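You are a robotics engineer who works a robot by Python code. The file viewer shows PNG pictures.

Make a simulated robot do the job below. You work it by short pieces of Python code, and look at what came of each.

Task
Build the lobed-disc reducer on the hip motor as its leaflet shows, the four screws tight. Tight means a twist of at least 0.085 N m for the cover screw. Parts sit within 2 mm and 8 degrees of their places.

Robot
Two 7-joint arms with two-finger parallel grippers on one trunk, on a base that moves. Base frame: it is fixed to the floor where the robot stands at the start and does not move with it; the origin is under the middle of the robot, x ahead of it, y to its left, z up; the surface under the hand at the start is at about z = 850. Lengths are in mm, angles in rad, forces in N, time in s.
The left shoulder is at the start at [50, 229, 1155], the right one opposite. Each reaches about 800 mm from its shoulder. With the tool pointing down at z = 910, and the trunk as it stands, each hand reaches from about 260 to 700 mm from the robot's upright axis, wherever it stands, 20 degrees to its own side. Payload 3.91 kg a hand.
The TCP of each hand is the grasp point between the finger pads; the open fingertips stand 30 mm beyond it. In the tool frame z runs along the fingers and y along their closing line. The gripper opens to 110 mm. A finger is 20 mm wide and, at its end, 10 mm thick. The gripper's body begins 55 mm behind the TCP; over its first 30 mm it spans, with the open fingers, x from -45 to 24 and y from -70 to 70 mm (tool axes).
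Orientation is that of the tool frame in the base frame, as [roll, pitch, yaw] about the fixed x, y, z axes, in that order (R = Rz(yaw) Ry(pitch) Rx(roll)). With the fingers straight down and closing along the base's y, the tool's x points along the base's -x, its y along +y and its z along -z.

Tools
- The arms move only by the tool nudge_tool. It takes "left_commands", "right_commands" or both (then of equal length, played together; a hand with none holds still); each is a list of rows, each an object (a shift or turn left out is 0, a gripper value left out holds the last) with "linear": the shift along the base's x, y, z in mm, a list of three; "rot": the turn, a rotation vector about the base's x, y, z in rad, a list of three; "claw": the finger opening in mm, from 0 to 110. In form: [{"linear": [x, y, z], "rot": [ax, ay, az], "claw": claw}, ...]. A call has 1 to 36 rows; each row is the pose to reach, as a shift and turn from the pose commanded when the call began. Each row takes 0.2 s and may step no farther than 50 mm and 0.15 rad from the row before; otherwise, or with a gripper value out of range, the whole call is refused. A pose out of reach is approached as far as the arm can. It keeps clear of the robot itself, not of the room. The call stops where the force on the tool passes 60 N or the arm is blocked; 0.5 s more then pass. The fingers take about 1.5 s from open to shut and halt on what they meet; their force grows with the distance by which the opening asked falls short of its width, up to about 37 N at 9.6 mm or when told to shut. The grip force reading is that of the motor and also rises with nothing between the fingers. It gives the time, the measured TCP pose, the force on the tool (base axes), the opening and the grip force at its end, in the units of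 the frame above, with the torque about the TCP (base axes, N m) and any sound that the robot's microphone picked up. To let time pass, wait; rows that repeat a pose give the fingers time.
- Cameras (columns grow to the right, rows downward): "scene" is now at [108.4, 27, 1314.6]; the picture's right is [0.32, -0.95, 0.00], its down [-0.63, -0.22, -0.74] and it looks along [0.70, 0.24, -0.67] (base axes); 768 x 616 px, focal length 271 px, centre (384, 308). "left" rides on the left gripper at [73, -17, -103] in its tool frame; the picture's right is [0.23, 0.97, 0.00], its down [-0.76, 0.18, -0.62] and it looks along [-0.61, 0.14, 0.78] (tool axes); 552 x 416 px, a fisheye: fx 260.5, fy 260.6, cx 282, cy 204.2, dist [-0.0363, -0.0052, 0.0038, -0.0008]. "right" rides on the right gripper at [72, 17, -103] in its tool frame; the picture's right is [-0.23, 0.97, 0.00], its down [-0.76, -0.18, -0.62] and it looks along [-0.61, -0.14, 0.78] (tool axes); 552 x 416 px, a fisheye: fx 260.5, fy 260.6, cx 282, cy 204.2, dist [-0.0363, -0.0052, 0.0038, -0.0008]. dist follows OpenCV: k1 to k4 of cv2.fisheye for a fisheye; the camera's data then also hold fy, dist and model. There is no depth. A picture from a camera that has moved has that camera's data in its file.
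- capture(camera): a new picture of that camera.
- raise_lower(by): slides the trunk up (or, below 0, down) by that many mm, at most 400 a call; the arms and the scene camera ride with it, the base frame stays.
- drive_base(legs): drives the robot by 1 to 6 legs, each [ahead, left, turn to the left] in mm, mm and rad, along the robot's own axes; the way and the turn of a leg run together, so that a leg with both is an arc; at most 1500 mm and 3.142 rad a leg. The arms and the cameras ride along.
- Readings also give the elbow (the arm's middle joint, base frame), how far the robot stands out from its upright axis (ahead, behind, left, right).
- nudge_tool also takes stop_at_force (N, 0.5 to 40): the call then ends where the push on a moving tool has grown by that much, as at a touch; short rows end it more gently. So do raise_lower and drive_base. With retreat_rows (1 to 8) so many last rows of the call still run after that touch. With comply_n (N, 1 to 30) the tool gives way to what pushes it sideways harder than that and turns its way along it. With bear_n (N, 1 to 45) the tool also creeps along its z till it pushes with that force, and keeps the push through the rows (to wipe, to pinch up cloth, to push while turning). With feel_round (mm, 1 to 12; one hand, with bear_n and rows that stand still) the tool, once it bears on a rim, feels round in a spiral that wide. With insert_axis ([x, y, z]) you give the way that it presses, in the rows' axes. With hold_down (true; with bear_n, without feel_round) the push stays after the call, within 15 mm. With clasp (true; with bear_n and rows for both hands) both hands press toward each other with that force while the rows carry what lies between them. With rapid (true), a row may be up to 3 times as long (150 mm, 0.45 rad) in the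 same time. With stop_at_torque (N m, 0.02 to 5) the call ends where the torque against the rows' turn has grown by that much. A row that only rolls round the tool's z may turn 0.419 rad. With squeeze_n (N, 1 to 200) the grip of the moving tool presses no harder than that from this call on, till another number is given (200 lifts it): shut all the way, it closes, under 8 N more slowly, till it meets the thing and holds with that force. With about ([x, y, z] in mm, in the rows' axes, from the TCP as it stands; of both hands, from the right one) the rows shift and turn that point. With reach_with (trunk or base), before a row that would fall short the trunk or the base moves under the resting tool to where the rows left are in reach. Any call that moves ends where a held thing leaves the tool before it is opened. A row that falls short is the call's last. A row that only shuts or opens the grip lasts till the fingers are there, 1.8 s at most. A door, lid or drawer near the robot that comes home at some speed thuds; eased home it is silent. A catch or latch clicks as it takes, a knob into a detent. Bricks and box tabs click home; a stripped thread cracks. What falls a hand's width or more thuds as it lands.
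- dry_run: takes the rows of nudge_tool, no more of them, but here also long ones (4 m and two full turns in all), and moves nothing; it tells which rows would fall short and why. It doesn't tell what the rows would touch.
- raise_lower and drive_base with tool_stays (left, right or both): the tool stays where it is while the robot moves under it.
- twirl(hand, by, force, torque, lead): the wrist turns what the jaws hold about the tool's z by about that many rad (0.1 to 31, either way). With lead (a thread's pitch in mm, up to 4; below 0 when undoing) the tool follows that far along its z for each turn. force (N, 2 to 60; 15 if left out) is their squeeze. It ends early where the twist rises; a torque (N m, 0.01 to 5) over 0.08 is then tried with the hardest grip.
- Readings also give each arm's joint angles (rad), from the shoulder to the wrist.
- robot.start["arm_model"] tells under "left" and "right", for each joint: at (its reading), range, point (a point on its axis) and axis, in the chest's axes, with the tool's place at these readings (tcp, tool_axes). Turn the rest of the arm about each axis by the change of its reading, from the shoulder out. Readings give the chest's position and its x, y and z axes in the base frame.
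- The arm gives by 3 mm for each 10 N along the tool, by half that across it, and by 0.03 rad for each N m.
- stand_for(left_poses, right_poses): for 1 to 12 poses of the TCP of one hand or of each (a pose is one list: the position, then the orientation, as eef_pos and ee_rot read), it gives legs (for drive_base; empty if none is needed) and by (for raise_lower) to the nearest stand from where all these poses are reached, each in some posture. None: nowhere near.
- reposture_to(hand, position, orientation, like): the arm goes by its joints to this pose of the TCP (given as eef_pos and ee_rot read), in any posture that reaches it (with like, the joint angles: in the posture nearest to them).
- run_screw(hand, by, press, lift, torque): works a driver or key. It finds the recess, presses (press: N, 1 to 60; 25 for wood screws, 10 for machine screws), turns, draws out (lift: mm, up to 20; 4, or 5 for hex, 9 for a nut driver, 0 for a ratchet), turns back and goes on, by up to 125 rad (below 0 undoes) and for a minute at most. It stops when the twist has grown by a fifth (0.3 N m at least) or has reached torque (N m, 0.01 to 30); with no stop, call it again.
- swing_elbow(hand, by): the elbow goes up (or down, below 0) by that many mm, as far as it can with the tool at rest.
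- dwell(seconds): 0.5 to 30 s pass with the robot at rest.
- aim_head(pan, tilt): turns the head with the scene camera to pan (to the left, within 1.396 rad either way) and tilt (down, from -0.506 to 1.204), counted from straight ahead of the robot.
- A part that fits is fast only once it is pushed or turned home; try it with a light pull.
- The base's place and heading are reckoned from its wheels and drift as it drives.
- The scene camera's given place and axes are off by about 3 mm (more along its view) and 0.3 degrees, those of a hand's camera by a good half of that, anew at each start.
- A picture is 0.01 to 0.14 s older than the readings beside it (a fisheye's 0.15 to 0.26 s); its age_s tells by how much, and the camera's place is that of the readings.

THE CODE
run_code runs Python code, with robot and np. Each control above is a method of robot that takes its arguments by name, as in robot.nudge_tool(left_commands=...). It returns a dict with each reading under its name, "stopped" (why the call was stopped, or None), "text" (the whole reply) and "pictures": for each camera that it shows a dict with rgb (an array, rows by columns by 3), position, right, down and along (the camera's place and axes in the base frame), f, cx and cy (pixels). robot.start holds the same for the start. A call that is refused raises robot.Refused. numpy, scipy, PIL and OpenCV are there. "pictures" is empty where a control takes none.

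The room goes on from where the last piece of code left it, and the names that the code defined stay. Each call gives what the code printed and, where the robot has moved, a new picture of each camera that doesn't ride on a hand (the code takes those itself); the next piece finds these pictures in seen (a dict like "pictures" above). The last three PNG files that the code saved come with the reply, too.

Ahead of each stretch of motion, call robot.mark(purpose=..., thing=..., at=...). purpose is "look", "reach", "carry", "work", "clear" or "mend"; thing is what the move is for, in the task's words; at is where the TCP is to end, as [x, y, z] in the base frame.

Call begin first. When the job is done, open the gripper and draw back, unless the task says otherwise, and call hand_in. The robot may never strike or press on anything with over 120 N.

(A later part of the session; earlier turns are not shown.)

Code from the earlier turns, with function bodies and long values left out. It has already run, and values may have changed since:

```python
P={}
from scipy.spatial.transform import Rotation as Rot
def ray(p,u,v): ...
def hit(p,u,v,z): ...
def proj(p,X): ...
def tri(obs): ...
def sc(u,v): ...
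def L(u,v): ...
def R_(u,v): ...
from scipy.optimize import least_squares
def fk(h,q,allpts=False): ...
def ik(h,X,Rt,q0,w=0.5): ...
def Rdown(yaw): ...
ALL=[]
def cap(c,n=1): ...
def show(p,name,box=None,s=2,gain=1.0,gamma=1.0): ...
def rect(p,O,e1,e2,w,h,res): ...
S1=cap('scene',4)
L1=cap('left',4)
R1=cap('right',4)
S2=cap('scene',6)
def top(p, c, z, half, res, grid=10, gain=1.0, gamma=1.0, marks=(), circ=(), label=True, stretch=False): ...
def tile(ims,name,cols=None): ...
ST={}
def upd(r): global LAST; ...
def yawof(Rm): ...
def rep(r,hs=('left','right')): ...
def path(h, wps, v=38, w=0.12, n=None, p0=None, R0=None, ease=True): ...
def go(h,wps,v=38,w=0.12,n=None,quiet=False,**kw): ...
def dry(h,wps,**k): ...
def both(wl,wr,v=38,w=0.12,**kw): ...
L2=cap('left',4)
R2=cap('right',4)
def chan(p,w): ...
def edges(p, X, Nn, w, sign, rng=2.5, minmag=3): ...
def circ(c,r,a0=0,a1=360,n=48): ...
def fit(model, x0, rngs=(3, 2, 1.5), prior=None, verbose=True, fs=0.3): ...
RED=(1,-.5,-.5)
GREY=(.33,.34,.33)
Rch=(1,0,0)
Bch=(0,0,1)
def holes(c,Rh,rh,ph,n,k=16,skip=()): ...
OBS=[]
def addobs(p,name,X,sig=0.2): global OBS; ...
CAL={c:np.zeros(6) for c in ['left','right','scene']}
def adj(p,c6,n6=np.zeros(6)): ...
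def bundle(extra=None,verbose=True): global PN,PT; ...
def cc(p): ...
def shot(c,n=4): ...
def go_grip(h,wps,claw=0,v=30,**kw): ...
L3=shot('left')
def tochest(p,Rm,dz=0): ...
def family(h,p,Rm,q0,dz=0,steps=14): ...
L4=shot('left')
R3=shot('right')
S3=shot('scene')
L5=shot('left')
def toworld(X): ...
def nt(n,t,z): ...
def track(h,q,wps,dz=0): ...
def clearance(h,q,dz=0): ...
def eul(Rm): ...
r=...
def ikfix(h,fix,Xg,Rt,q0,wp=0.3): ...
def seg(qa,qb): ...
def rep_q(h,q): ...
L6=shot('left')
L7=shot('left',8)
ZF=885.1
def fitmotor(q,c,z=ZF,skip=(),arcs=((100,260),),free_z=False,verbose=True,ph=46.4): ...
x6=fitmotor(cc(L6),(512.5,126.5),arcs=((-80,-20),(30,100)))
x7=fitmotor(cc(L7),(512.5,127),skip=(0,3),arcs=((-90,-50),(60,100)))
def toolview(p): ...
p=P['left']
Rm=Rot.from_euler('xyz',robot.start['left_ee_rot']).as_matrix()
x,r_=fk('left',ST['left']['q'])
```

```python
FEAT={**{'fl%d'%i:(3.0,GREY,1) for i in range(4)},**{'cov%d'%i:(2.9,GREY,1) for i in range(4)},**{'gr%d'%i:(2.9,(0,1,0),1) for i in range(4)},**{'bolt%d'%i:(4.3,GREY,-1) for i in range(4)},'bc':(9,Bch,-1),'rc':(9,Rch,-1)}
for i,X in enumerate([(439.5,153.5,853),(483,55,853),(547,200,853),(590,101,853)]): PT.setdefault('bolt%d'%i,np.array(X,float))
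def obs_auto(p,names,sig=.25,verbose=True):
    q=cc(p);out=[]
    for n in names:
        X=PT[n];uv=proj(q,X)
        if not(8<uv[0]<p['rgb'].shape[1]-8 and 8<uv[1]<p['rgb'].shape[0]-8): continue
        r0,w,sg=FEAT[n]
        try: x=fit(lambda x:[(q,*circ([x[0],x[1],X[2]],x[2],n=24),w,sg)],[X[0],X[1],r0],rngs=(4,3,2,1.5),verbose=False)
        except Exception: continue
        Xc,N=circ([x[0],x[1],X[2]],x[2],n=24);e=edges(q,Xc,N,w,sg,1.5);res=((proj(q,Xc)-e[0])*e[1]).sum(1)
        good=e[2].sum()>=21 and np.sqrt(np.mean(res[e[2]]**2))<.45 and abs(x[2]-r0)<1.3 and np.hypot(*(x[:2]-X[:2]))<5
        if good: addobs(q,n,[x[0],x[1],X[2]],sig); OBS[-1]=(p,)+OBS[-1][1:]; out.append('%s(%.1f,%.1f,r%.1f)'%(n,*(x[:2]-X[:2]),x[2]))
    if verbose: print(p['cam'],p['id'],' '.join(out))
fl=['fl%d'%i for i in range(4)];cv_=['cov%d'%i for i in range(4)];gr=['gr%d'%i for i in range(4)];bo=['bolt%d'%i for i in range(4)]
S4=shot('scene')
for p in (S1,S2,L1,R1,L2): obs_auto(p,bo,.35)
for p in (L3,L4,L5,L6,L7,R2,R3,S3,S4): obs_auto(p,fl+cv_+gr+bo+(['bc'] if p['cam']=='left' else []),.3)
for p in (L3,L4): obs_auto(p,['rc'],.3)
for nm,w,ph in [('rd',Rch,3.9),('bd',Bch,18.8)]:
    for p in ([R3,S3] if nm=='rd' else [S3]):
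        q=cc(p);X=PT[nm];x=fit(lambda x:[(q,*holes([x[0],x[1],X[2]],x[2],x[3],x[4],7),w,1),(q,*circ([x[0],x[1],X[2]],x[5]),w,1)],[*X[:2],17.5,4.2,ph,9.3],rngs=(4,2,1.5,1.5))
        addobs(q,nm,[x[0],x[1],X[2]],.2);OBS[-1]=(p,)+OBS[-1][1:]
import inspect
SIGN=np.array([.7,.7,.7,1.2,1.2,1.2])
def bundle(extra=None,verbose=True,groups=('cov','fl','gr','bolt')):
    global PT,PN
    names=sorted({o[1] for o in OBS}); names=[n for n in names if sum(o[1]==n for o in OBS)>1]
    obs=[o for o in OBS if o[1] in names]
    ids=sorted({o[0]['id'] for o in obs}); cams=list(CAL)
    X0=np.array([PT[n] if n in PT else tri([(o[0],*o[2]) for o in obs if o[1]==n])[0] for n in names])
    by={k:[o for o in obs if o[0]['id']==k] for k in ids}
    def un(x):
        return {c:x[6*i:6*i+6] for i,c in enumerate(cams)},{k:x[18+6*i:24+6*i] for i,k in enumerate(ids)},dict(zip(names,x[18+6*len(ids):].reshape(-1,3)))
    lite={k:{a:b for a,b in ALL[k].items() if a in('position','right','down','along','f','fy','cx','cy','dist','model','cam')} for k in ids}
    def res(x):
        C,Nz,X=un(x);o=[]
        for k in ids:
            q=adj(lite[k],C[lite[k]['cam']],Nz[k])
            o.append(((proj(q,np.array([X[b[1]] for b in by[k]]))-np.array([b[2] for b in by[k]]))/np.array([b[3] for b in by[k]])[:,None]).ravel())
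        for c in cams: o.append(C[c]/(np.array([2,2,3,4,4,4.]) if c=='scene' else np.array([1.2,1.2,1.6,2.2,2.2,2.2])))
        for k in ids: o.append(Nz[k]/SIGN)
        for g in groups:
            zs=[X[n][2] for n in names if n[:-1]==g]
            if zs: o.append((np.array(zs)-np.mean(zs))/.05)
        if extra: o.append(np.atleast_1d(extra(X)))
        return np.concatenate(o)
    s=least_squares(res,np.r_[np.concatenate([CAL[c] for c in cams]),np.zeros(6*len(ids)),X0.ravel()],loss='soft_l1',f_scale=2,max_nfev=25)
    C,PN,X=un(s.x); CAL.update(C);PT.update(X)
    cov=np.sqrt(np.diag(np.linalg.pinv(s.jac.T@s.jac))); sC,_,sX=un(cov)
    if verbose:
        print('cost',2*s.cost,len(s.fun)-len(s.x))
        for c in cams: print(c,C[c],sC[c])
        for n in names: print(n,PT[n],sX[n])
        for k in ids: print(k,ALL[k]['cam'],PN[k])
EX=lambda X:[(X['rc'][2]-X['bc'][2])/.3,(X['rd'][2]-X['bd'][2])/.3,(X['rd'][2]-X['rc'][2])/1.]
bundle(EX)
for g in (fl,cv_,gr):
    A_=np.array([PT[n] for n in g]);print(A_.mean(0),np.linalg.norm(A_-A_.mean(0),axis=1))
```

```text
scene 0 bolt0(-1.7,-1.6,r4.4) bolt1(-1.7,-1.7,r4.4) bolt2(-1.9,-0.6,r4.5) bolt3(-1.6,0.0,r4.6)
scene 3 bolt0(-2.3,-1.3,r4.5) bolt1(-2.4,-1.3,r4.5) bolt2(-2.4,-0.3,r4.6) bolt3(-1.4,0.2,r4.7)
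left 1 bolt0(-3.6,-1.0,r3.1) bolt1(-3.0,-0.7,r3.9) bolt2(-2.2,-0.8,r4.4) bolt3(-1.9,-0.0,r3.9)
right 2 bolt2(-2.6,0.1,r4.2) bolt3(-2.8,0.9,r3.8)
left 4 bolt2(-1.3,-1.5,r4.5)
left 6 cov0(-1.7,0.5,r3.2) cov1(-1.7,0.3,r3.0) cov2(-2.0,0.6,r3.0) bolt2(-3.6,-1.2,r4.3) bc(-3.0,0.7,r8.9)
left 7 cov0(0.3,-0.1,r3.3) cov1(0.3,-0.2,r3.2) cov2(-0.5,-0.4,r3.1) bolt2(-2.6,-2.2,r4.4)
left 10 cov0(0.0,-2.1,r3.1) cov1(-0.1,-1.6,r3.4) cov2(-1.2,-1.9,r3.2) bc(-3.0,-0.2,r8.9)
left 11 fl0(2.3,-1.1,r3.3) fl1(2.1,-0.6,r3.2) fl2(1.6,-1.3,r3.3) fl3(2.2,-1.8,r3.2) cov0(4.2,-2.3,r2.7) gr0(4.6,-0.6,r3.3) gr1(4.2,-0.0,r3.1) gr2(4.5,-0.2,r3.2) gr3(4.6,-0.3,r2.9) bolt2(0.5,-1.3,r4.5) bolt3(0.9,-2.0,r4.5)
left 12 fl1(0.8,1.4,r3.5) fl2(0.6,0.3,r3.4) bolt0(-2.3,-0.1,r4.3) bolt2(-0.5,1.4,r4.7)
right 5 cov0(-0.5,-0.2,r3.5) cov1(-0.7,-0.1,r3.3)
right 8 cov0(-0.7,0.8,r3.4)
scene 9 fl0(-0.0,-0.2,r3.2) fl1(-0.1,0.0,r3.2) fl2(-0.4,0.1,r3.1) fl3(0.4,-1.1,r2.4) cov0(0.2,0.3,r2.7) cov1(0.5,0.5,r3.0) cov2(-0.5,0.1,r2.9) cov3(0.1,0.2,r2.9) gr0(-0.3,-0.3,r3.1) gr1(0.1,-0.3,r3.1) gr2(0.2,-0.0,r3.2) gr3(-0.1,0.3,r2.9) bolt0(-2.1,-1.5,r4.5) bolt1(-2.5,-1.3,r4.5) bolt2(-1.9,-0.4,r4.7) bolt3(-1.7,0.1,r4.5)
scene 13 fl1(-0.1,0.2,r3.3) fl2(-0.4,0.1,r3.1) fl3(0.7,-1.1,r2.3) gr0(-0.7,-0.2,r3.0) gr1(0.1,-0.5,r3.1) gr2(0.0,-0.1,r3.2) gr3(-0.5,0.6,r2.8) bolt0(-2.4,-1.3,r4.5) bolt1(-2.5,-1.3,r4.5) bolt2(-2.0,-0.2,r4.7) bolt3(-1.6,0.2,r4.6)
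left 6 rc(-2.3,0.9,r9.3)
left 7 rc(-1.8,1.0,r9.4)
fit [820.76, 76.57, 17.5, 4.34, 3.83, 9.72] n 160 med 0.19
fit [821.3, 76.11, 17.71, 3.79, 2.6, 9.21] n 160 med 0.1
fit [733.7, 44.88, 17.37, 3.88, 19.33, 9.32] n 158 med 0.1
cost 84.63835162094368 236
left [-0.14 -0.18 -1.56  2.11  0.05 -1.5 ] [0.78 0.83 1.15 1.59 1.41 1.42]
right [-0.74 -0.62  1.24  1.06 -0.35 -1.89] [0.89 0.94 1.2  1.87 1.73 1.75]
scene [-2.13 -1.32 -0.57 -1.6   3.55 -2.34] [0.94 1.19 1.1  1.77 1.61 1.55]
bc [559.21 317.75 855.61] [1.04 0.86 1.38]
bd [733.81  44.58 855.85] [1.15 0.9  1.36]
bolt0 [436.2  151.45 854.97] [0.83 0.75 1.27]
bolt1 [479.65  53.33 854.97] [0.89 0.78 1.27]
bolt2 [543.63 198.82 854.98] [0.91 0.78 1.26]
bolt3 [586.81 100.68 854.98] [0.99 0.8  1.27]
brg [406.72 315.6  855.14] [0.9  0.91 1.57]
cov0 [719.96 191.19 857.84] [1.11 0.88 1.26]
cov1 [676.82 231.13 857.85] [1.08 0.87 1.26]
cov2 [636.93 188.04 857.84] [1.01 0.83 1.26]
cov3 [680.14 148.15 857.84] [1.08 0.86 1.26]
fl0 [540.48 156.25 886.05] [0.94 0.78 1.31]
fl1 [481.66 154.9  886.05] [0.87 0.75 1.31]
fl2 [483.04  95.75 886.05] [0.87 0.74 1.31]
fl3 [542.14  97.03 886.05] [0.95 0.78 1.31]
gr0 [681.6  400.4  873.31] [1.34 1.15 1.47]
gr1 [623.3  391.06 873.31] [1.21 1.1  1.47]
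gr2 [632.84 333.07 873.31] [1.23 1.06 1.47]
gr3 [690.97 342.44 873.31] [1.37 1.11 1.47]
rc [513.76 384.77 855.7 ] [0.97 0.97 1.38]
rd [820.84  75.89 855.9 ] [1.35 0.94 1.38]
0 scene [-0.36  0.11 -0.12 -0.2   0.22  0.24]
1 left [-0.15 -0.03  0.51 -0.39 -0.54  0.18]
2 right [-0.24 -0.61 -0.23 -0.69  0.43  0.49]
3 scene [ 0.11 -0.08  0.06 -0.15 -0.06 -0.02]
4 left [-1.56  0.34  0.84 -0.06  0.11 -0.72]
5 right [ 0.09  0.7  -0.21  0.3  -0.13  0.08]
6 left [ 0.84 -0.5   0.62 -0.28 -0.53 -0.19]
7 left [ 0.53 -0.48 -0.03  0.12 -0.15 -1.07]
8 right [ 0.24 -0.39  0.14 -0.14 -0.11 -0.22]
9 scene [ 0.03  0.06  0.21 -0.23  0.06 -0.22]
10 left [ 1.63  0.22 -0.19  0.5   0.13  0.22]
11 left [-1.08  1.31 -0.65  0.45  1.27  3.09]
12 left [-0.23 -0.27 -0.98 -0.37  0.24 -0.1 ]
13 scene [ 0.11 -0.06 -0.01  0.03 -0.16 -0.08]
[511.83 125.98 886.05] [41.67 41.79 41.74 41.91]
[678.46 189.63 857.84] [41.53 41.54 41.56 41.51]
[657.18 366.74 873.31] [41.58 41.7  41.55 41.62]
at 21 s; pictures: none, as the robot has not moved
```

```python
def full(p): return adj(p,CAL[p['cam']],PN.get(p['id'],np.zeros(6)))
def dbore(c,r,f,ang,n=30):
    a=np.degrees(np.arccos(np.clip(f/r,-1,1))); X,N=circ(c,r,ang+a+12,ang+360-a-6,n)
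    u=np.array([np.cos(np.radians(ang)),np.sin(np.radians(ang)),0]);v=np.cross([0,0,1],u);hw=0.7*np.sqrt(max(r*r-f*f,1))
    Xf=np.asarray(c,float)+f*u+np.linspace(-hw,hw,14)[:,None]*v
    return np.vstack([X,Xf]),np.vstack([N,np.tile(u,(14,1))])
def fitcam(q,c,z,ang,sg,w,arcs=((0,360),),w2=None):
    # sg=+1: flat toward the thick side (red); -1: blue
    def m(x):
        u=np.array([np.cos(np.radians(x[3])),np.sin(np.radians(x[3])),0]);C=np.array([x[0],x[1],z]);Bc=np.array([x[4],x[5],z])
        return [(q,*circ(C,x[2],*a),w,-1) for a in arcs]+[(q,*dbore(Bc,x[6],x[7],x[3]),w,1)]
    u=np.array([np.cos(np.radians(ang)),np.sin(np.radians(ang))])
    x=fit(m,[*c,9,ang,*(np.array(c)-sg*1.8*u),5.3,3.4],rngs=(2.5,2,1.5,1.5));d=(x[:2]-x[4:6])*sg
    print('   ecc %.2f dir %.1f'%(np.linalg.norm(d),np.degrees(np.arctan2(d[1],d[0]))%360));return x
ims=[]
for p in (L2,L3,L4,L5):
    q=full(p);c=PT['rc'][:2] if p is not L5 else (514.3,385)
    x=fitcam(q,c,855.7,230,1,Rch); ims.append(top(q,x[:2],855.7,12,15,grid=5,gain=1.3,marks=dbore([*x[4:6],0],x[6],x[7],x[3])[0][::3],circ=[x[:3]]))
x5=x
for p in (L2,L3,L4,L5):
    q=full(p);x=fitcam(q,PT['bc'][:2],855.7,-20,-1,Bch); ims.append(top(q,x[:2],855.7,12,15,grid=5,gain=1.3,marks=dbore([*x[4:6],0],x[6],x[7],x[3])[0][::3],circ=[x[:3]]))
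tile(ims,'a.png',4)
MC=np.array([511.83,125.98]);ZF=886.05
tile([top(full(p),MC,z,10,20,grid=2,marks=[MC]) for z in (ZF,ZF+17) for p in (L6,L7,R1)],'b.png',3)
```

```text
fit [513.7, 384.33, 9.0, 231.39, 514.72, 385.73, 5.32, 3.44] n 92 med 0.15
   ecc 1.74 dir 233.9
fit [513.72, 384.85, 9.32, 227.58, 514.59, 386.34, 5.39, 3.75] n 92 med 0.22
   ecc 1.73 dir 239.6
fit [513.65, 384.77, 9.37, 229.01, 514.87, 385.91, 5.42, 3.53] n 88 med 0.12
   ecc 1.67 dir 223.0
fit [513.54, 384.9, 9.52, 231.23, 515.08, 386.65, 5.55, 4.33] n 92 med 0.2
   ecc 2.33 dir 228.5
fit [559.19, 317.74, 8.88, -19.5, 561.36, 316.81, 5.31, 3.45] n 89 med 0.1
   ecc 2.36 dir 336.7
fit [558.95, 317.78, 8.9, -20.81, 561.48, 316.81, 5.23, 3.33] n 88 med 0.1
   ecc 2.71 dir 339.0
fit [559.44, 317.6, 8.92, -21.24, 561.82, 316.61, 5.34, 3.35] n 85 med 0.1
   ecc 2.58 dir 337.4
fit [558.99, 317.85, 8.91, -18.55, 561.78, 316.86, 5.48, 3.07] n 86 med 0.1
   ecc 2.96 dir 340.5
at 21 s; pictures: a.png, b.png
```

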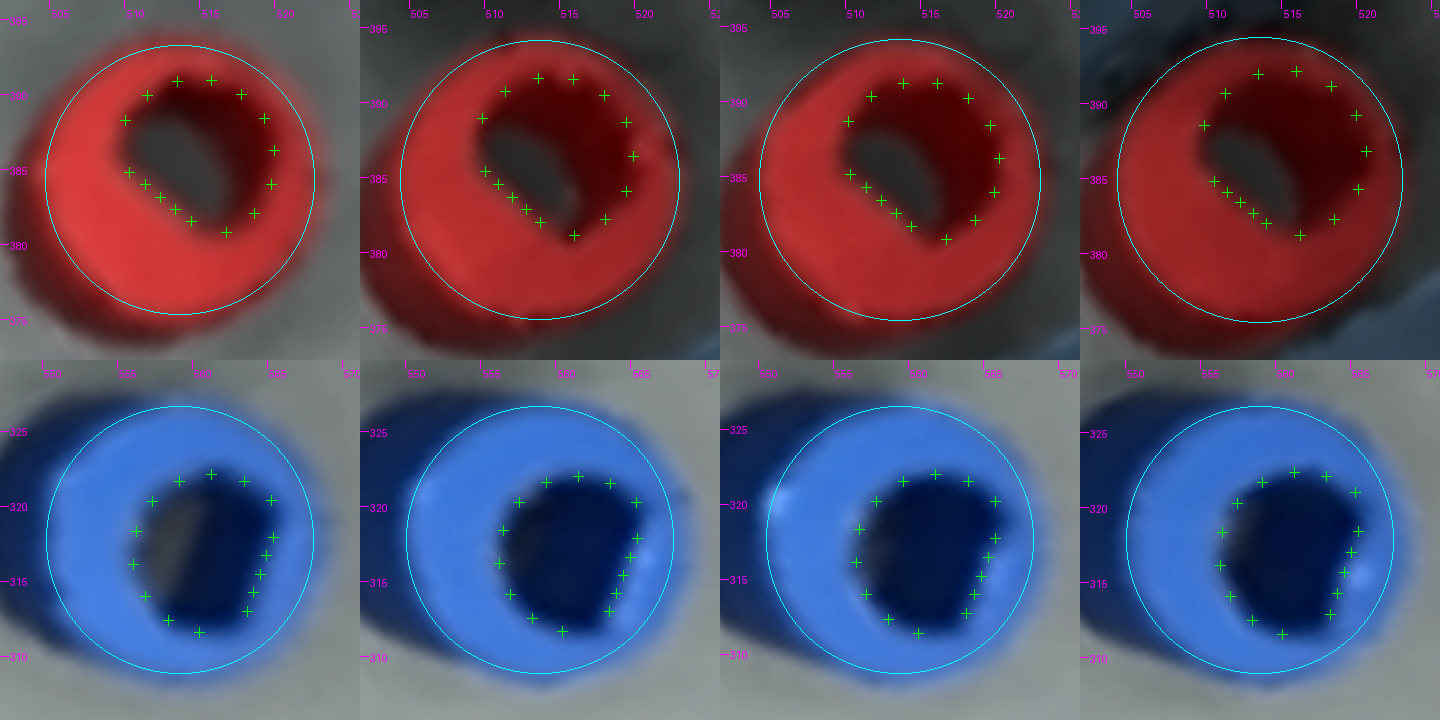

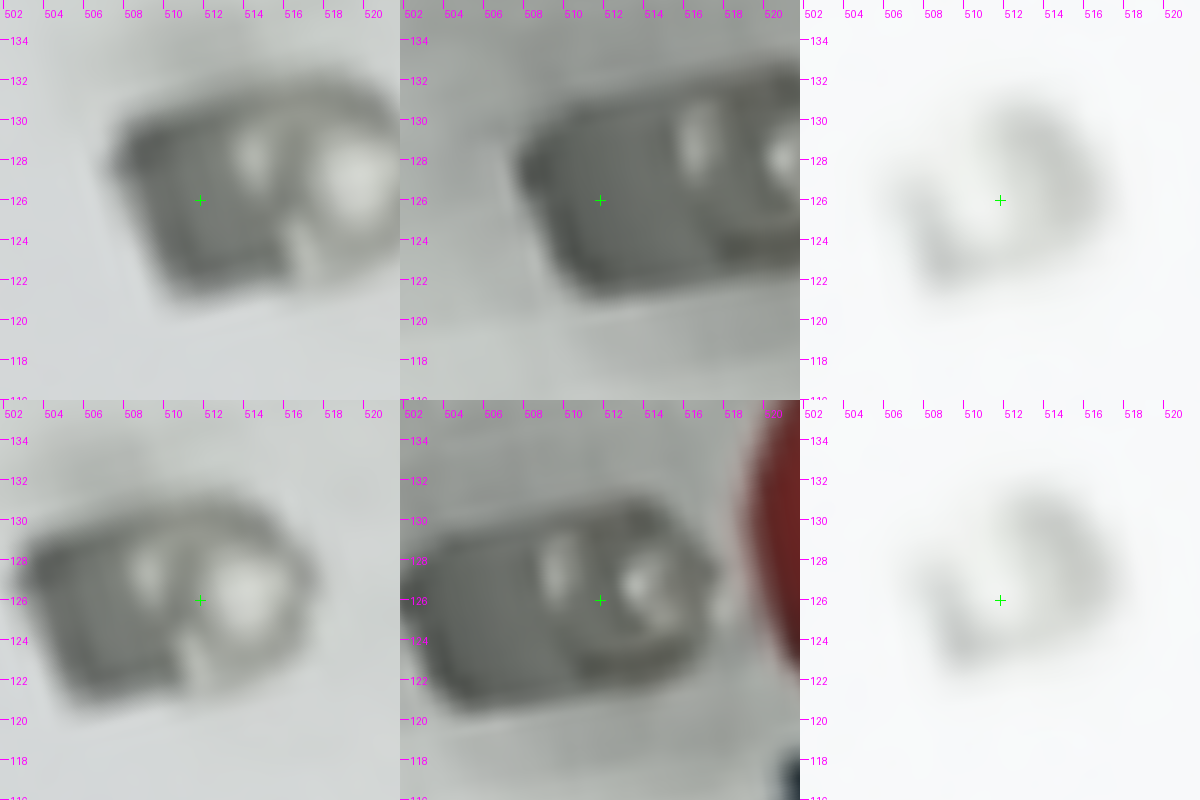

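```python
def tocam(q,X): M=np.stack([q['right'],q['down'],q['along']],1); return (np.asarray(X)-q['position'])@M
def fromcam(q,C): M=np.stack([q['right'],q['down'],q['along']],1); return q['position']+np.asarray(C)@M.T
q5=full(L5);camC=tocam(q5,[513.6,384.9,855.7])
def line(c,ang,f,hw,n=20):
    u=np.array([np.cos(np.radians(ang)),np.sin(np.radians(ang)),0]);v=np.cross([0,0,1],u)
    return np.asarray(c,float)+f*u+np.linspace(-hw,hw,n)[:,None]*v,np.tile(-u,(n,1))
ims=[]
for p,a0 in ((L5,230),(L6,209),(L7,203)):
    q=full(p);C=fromcam(q,camC);print(C)
    for w,sg in ((RED,-1),((0,.5,.5),1)):
        x=fit(lambda x:[(q,*line(C,x[0],x[1],2.8),w,sg)],[a0,1.8],rngs=(2,1.5,1.5))
    ims.append(top(q,C[:2],C[2],12,20,grid=2,gain=1.3,circ=[(C[0],C[1],9)],marks=line(C,x[0],x[1],4,5)[0]))
tile(ims,'a.png')
for p in (L6,L7):
    q=full(p)
    x=fit(lambda x:[(q,*line([*MC,ZF],x[0],x[1],2.6),GREY,-1)],[204,3.3],rngs=(2,1.5,1.5))
```

```text
[513.6 384.9 855.7]
fit [230.23, 1.89] n 20 med 0.01
fit [234.2, 0.96] n 14 med 0.14
[ 503.    136.66 1025.6 ]
fit [208.83, 2.16] n 20 med 0.1
fit [208.2, 2.13] n 20 med 0.1
[512.54 127.24 946.62]
fit [202.24, 2.27] n 20 med 0.1
fit [202.51, 2.2] n 20 med 0.09
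fit [203.77, 3.3] n 20 med 0.01
fit [205.01, 3.34] n 20 med 0.1
at 21 s; pictures: a.png
```

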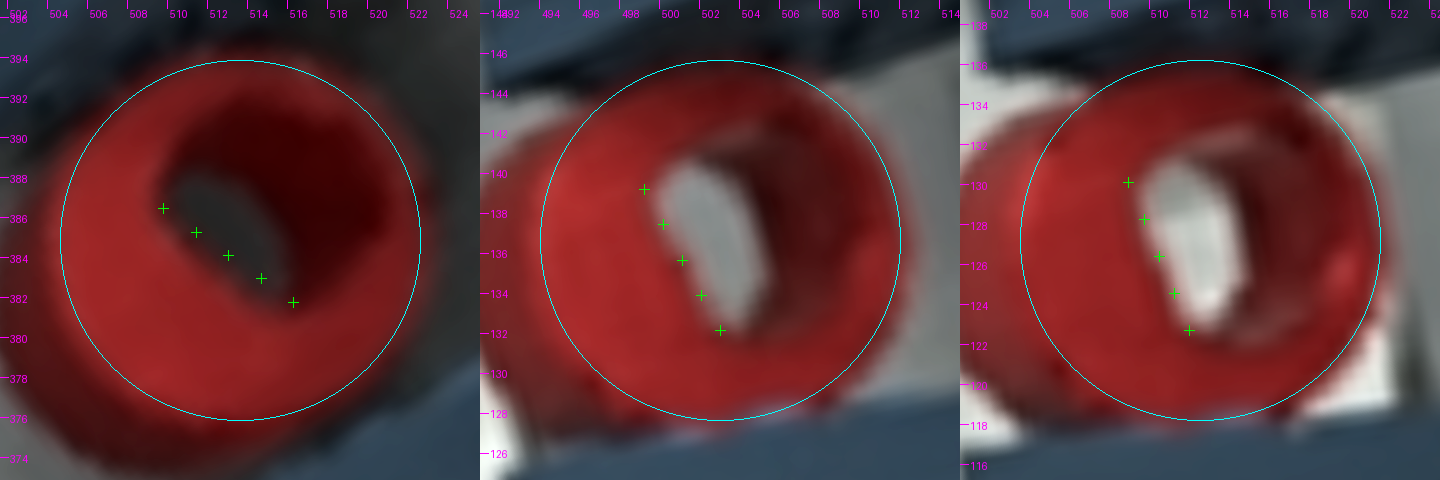

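```python
RH=41.75;RF=49.1;PHM=46.4
def locate(p,skip=(),arcs=((100,260),),c0=None,show_=None):
    # shifts the calibrated camera so that the motor flange stands at its known place
    q=cc(p);c0=np.r_[MC,ZF] if c0 is None else c0
    def m(x): return [(q,*holes(x[:3],RH,x[3],x[4],4,k=24,skip=skip),GREY,1)]+[(q,*circ(x[:3],RF,*a,n=40),GREY,-1) for a in arcs]
    x=fit(m,[*c0,3.3,PHM],rngs=(5,3,1.5,1.5),prior=lambda y:np.array([(y[2]-ZF)*.15]))
    Rz=Rot.from_euler('z',np.radians(PHM-x[4])).as_matrix()
    q2=dict(q);q2.update(position=np.r_[MC,ZF]+Rz@(q['position']-x[:3]),right=Rz@q['right'],down=Rz@q['down'],along=Rz@q['along']);return q2
q=locate(L7,skip=(0,3),arcs=((-90,-50),(60,100)));print(fromcam(q,camC))
def rel(h,d,dyaw=0,claw=None): return (ST[h]['p']+np.asarray(d,float),np.array([0,0,np.radians(dyaw)]),claw)
go('left',[rel('left',[-2.2,-2.0,-30],1.2)],v=15)
L8=shot('left',8);show(L8,'l.png',(190,50,390,220),6)
q=locate(L8,skip=(0,3),arcs=((-100,-60),(70,100)));print(fromcam(q,camC))
```

```text
fit [511.97, 126.25, 888.06, 3.38, 46.36] n 129 med 0.1
[512.67 127.29 945.61]
t 22.7 stopped: None
  > left joints allow a turn about the tool's z of: [1.047, -5.76]
left p [511.6 125.6 941.4] yaw -1.9 z [0.005, 0.003, -1.0] w 18.0 g 37.4 F [-0.6  0.2  0.1] T [-0.04 -0.01  0.01] q [ 1.62  0.17 -1.55  1.83 -1.52  1.58 -1.93]
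chest [ 173.1   16.7 1109.3]
fit [510.26, 127.16, 887.16, 3.39, 46.47] n 129 med 0.1
[510.11 125.33 916.71]
at 23 s; pictures: scene, l.png
```

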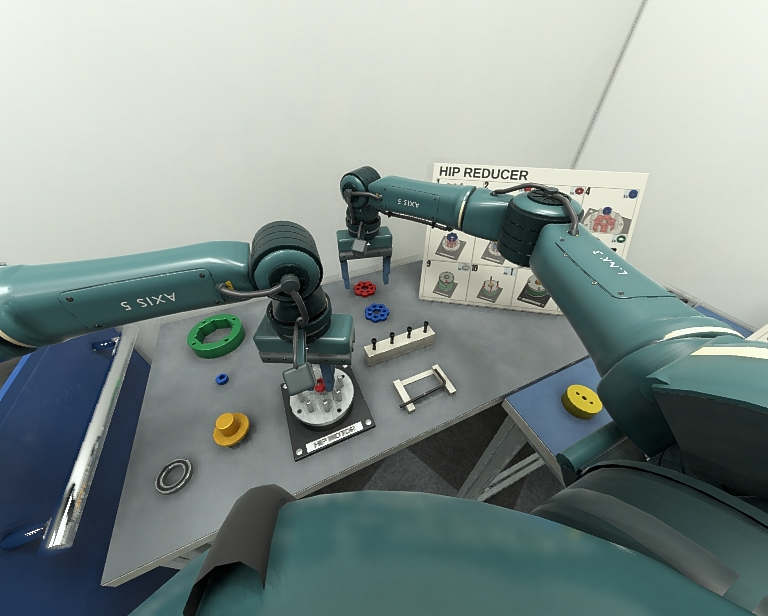

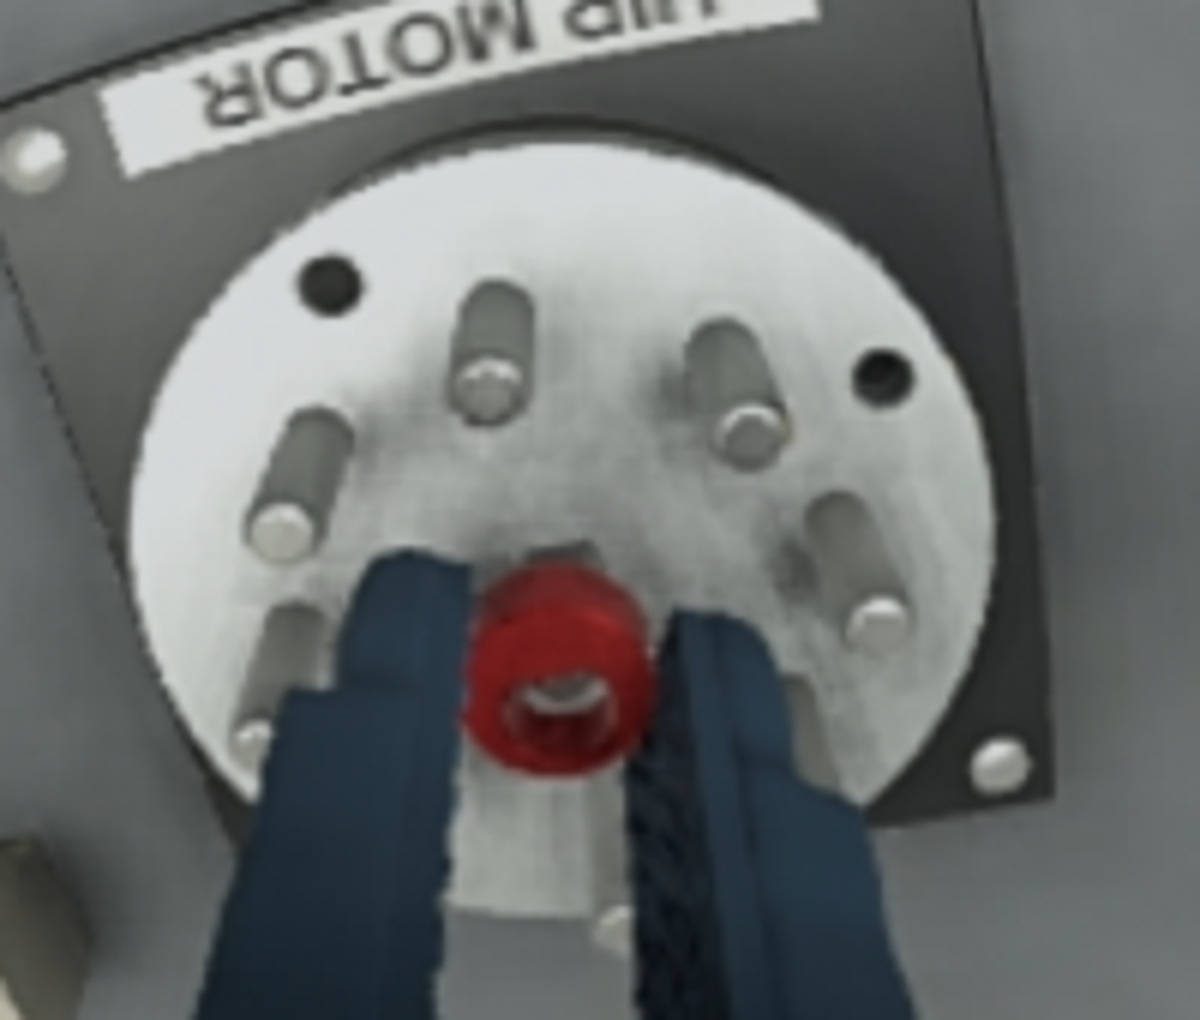

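```python
robot.mark(purpose='work',thing='red cam onto the motor shaft',at=[511.8,125.6,918.5])
rows=[dict(linear=[0.2,0,-z]) for z in np.arange(2,26.1,2)]
r=robot.nudge_tool(left_commands=rows,stop_at_force=5);rep(r,('left',))
L9=shot('left',6);show(L9,'l.png',(190,50,390,220),6)
q=locate(L9,skip=(0,3),arcs=((-100,-60),(70,100)));print(fromcam(q,camC))
```

```text
t 25.6 stopped: stopped in row 12 (left hand): the force on the tool changed by as much as was asked; the commanded pose now lies on the row's line, as far along as the tool got
  > left joints allow a turn about the tool's z of: [1.047, -4.887]
  > stopped in row 12 (left hand): the force on the tool changed by as much as was asked; the commanded pose now lies on the row's line, as far along as the tool got
left p [511.2 125.7 920.7] yaw -1.9 z [0.005, 0.003, -1.0] w 18.0 g 36.9 F [-0.5  1.3  0.4] T [0.03 0.02 0.05] q [ 1.59  0.17 -1.59  1.84 -1.56  1.55 -1.93]
chest [ 173.    16.7 1109.3]
fit [511.83, 126.95, 887.04, 3.44, 46.45] n 129 med 0.1
[510.4  125.63 895.42]
at 26 s; pictures: scene, l.png
```

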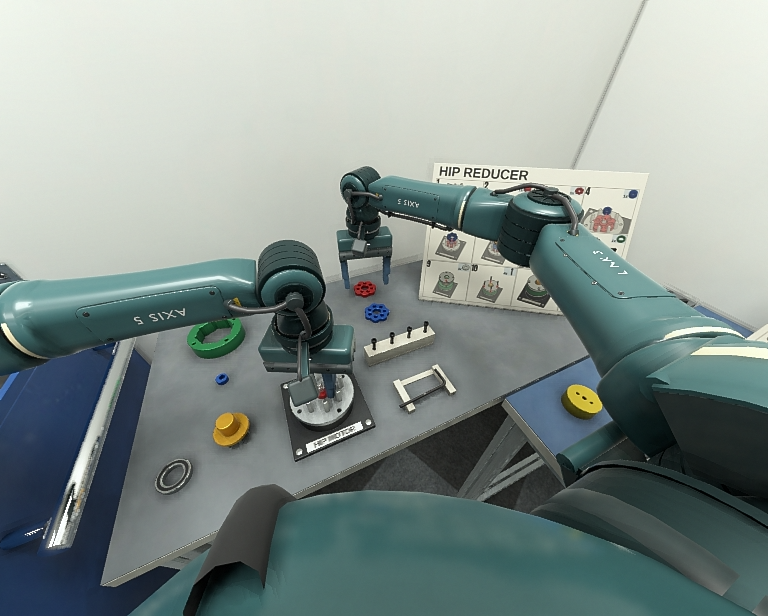

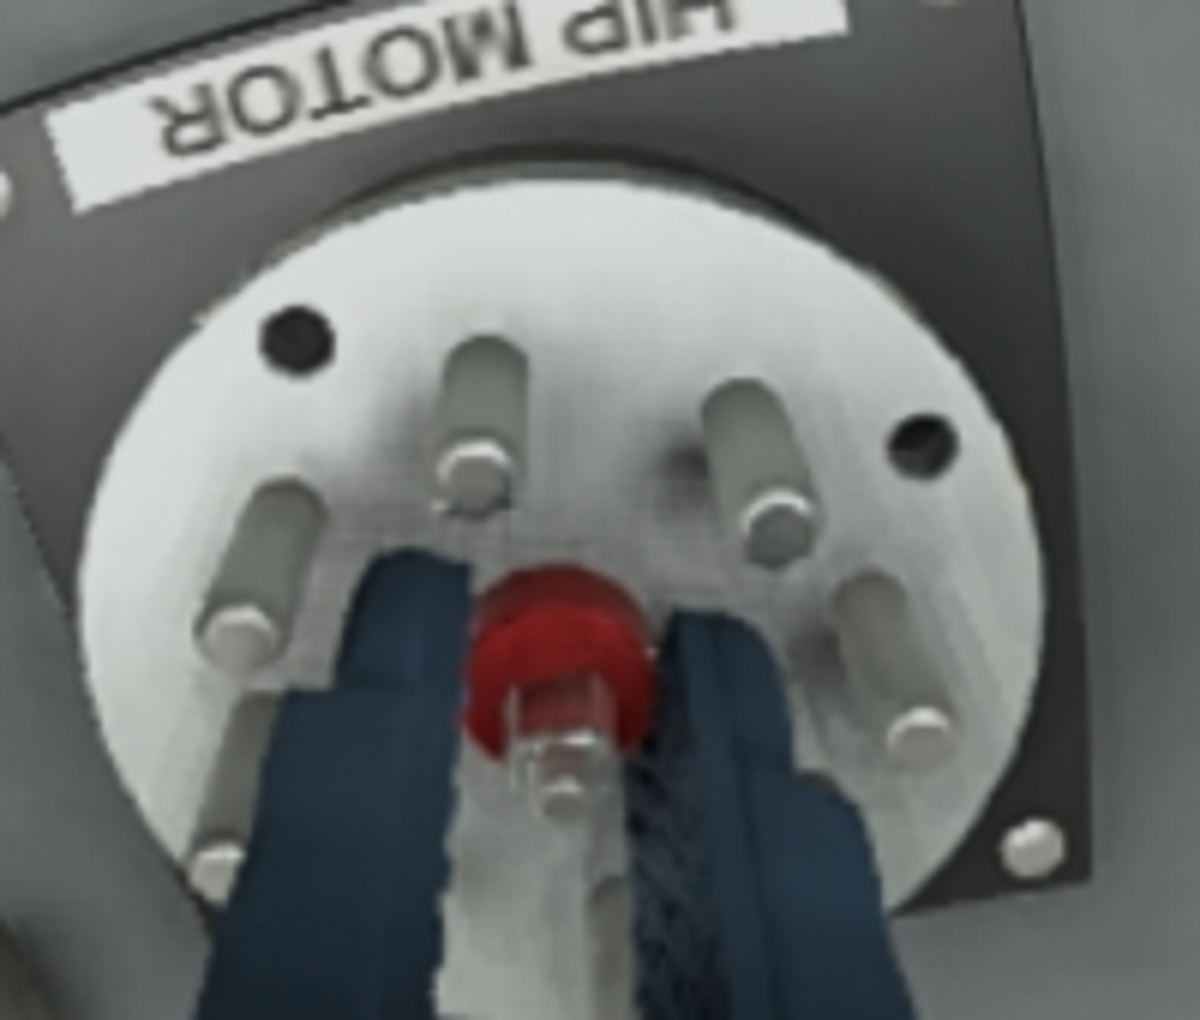

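```python
robot.mark(purpose='clear',thing='red cam',at=[511,126,955])
r=robot.nudge_tool(left_commands=[dict(claw=22.5),dict(linear=[0,0,6],claw=22.5),dict(linear=[0,0,20]),dict(linear=[0,0,40])]);upd(r)
L10=shot('left',6)
robot.mark(purpose='reach',thing='red disc (right hand), blue cam (left hand)',at=[821,76,881.7])
yr=np.radians(16.75);cl=np.array([-np.sin(yr),np.cos(yr),0])
tgt=np.array([820.84,75.89,881.7])-1.15*cl   # valley at +y side, lobe at -y side
both([([530,200,975],Rdown(np.radians(35)),30),([559.2,317.7,925],Rdown(np.radians(95)),30)],[([815,74,905],Rdown(yr),72),(tgt,Rdown(yr),72)])
R4=shot('right');L11=shot('left');show(R4,'r.png',(190,60,390,230),5);show(L11,'l.png');show(L10,'l2.png',(190,50,390,220),5)
q=cc(R4);x=fit(lambda x:[(q,*holes([x[0],x[1],855.8],x[2],x[3],x[4],7),Rch,1),(q,*circ([x[0],x[1],855.8],x[5]),Rch,1)],[820.8,75.9,17.5,4.2,3.9,9.3],rngs=(4,2,1.5,1.5))
print(q['position']-ST['right']['R']@(np.array([72,17,-103])+(ST['right']['R'].T@(q['position']-R4['position']))))
```

```text
t 31.2 stopped: None
  > left joints allow a turn about the tool's z of: [2.094, -3.84]
  > right joints allow a turn about the tool's z of: [5.411, -0.349]
left p [558.5 318.4 924.1] yaw 95.0 z [0.006, -0.006, -1.0] w 29.7 g 0.0 F [-0.4 -0.1 -0.3] T [-0.01 -0.02 -0.03] q [ 1.62  0.57 -1.62  1.68 -1.53  1.54 -0.8 ]
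right p [821.9  73.5 882.1] yaw 16.8 z [-0.002, -0.001, -1.0] w 72.0 g 0.1 F [-0.3  1.1 -0.7] T [ 0.   -0.04  0.  ] q [ 1.52  0.41 -1.6   0.9  -1.58  1.51 -2.52]
chest [ 174.2   16.5 1106.8]
fit [820.18, 75.71, 17.62, 4.53, 3.92, 9.83] n 160 med 0.21
[820.96  73.15 882.27]
at 31 s; pictures: scene, r.png, l.png, l2.png
```

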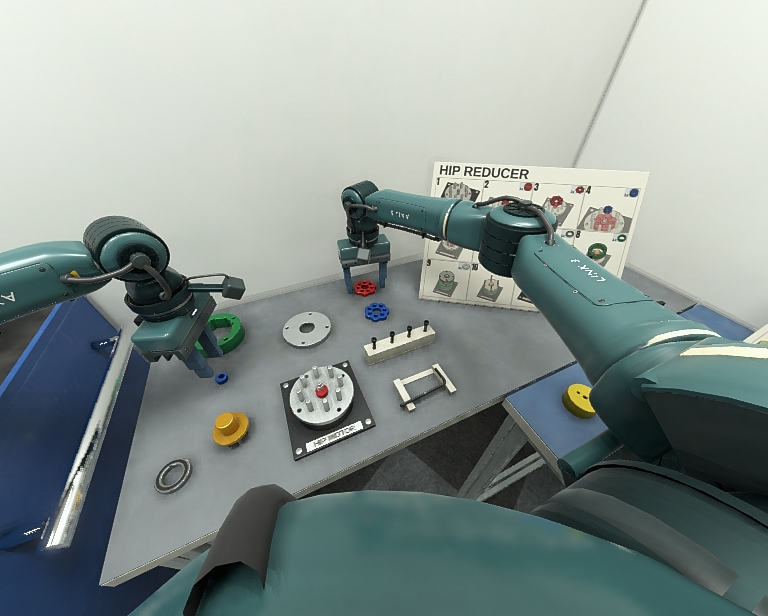

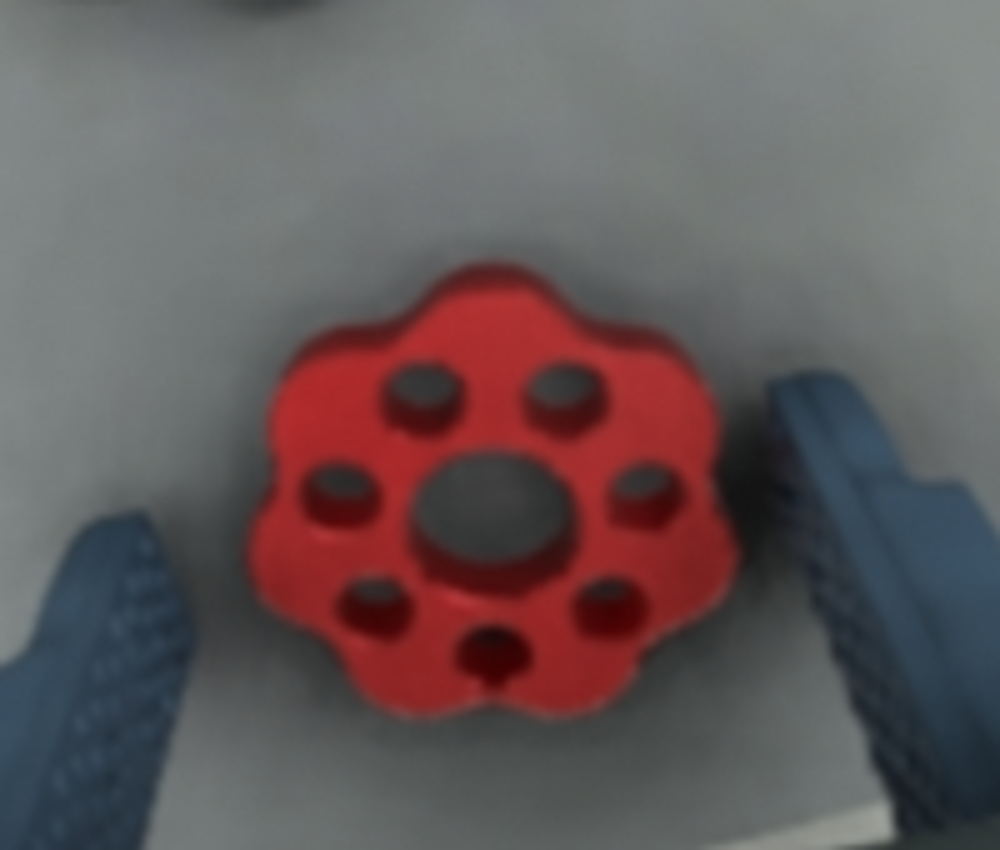

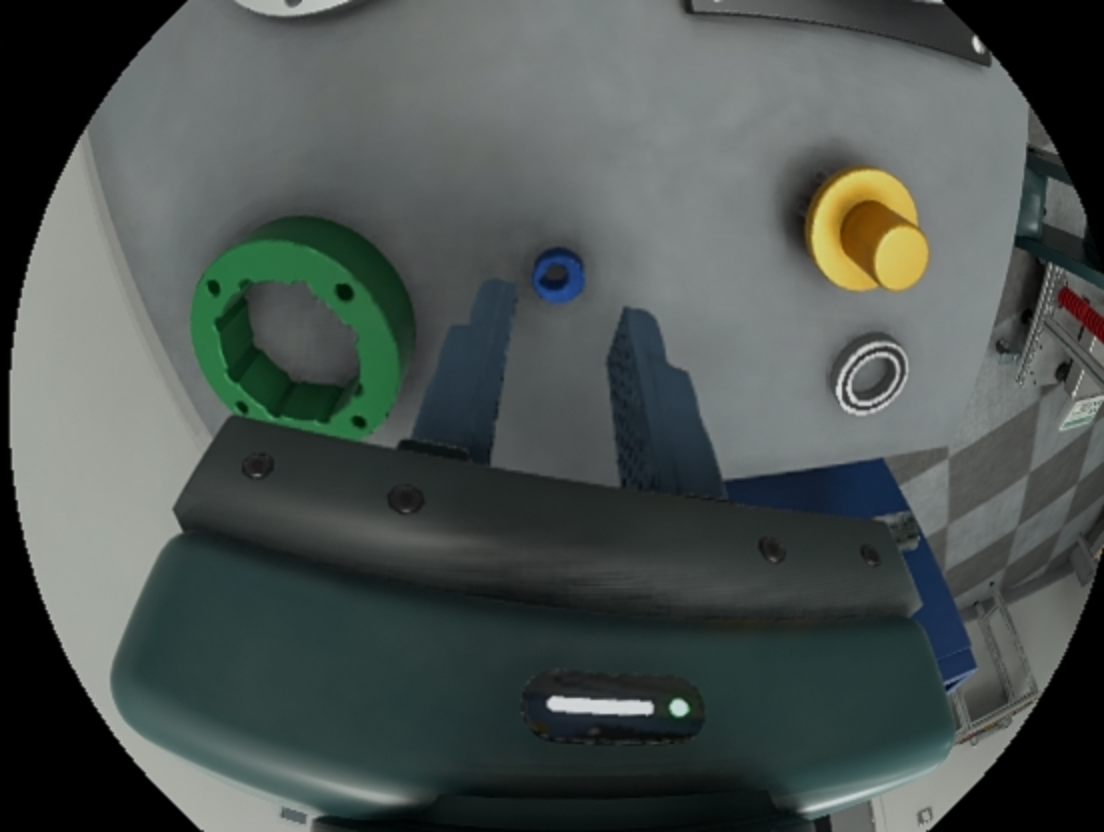

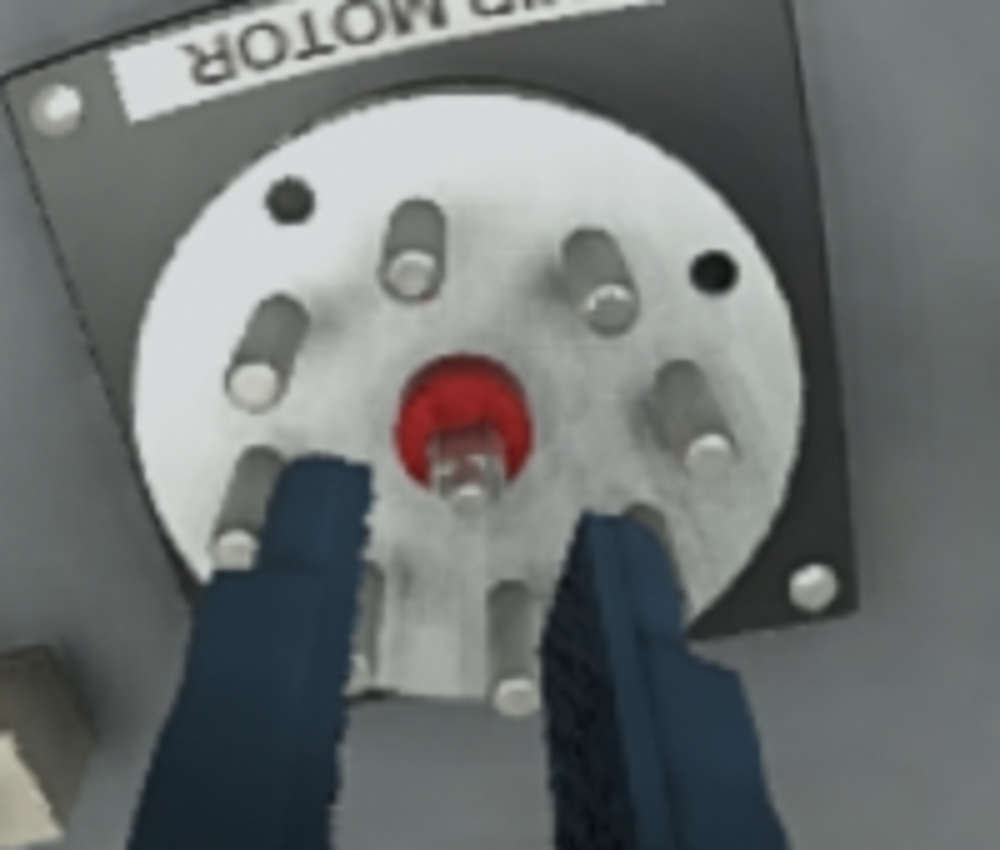

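```python
r=robot.nudge_tool(right_commands=[dict(claw=0)],squeeze_n=22);rep(r,('right',))
R5=shot('right',8);show(R5,'r.png',(190,60,390,230),5)
def fitdisc(q,c,z,ph,w,verbose=True,skip=(),sg=1):
    return fit(lambda x:[(q,*holes([x[0],x[1],z],x[2],x[3],x[4],7,skip=skip),w,sg),(q,*circ([x[0],x[1],z],x[5]),w,sg)],[*c,17.5,4.4,ph,9.6],rngs=(4,2,1.5,1.5),verbose=verbose)
x=fitdisc(cc(R5),(820.5,74.5),855.8,3.9,Rch)
# motor geometry from the unobstructed view
q=locate(L10,skip=(0,3),arcs=((-100,-60),(70,100)))
PINS=[MC+32*np.array([np.cos(np.radians(23.9+45*k)),np.sin(np.radians(23.9+45*k))]) for k in range(8)]
tile([top(q,MC,z,42,8,circ=[(*p_,3.5) for p_ in PINS]+[(MC[0]-1.8,MC[1]-.8,9)]) for z in (ZF+8,ZF+24)],'a.png')
```

```text
t 32.3 stopped: None
  > right joints allow a turn about the tool's z of: [5.411, -0.349]
right p [822.   73.4 882. ] yaw 16.8 z [-0.003, -0.004, -1.0] w 54.5 g 19.9 F [-0.1  0.  -0.3] T [-0.01 -0.03  0.  ] q [ 1.52  0.41 -1.6   0.9  -1.58  1.51 -2.52]
chest [ 174.3   16.5 1106.8]
fit [821.46, 73.3, 17.65, 4.45, 4.31, 9.82] n 160 med 0.2
fit [511.55, 127.21, 890.55, 3.36, 46.44] n 129 med 0.1
at 32 s; pictures: scene, r.png, a.png
```

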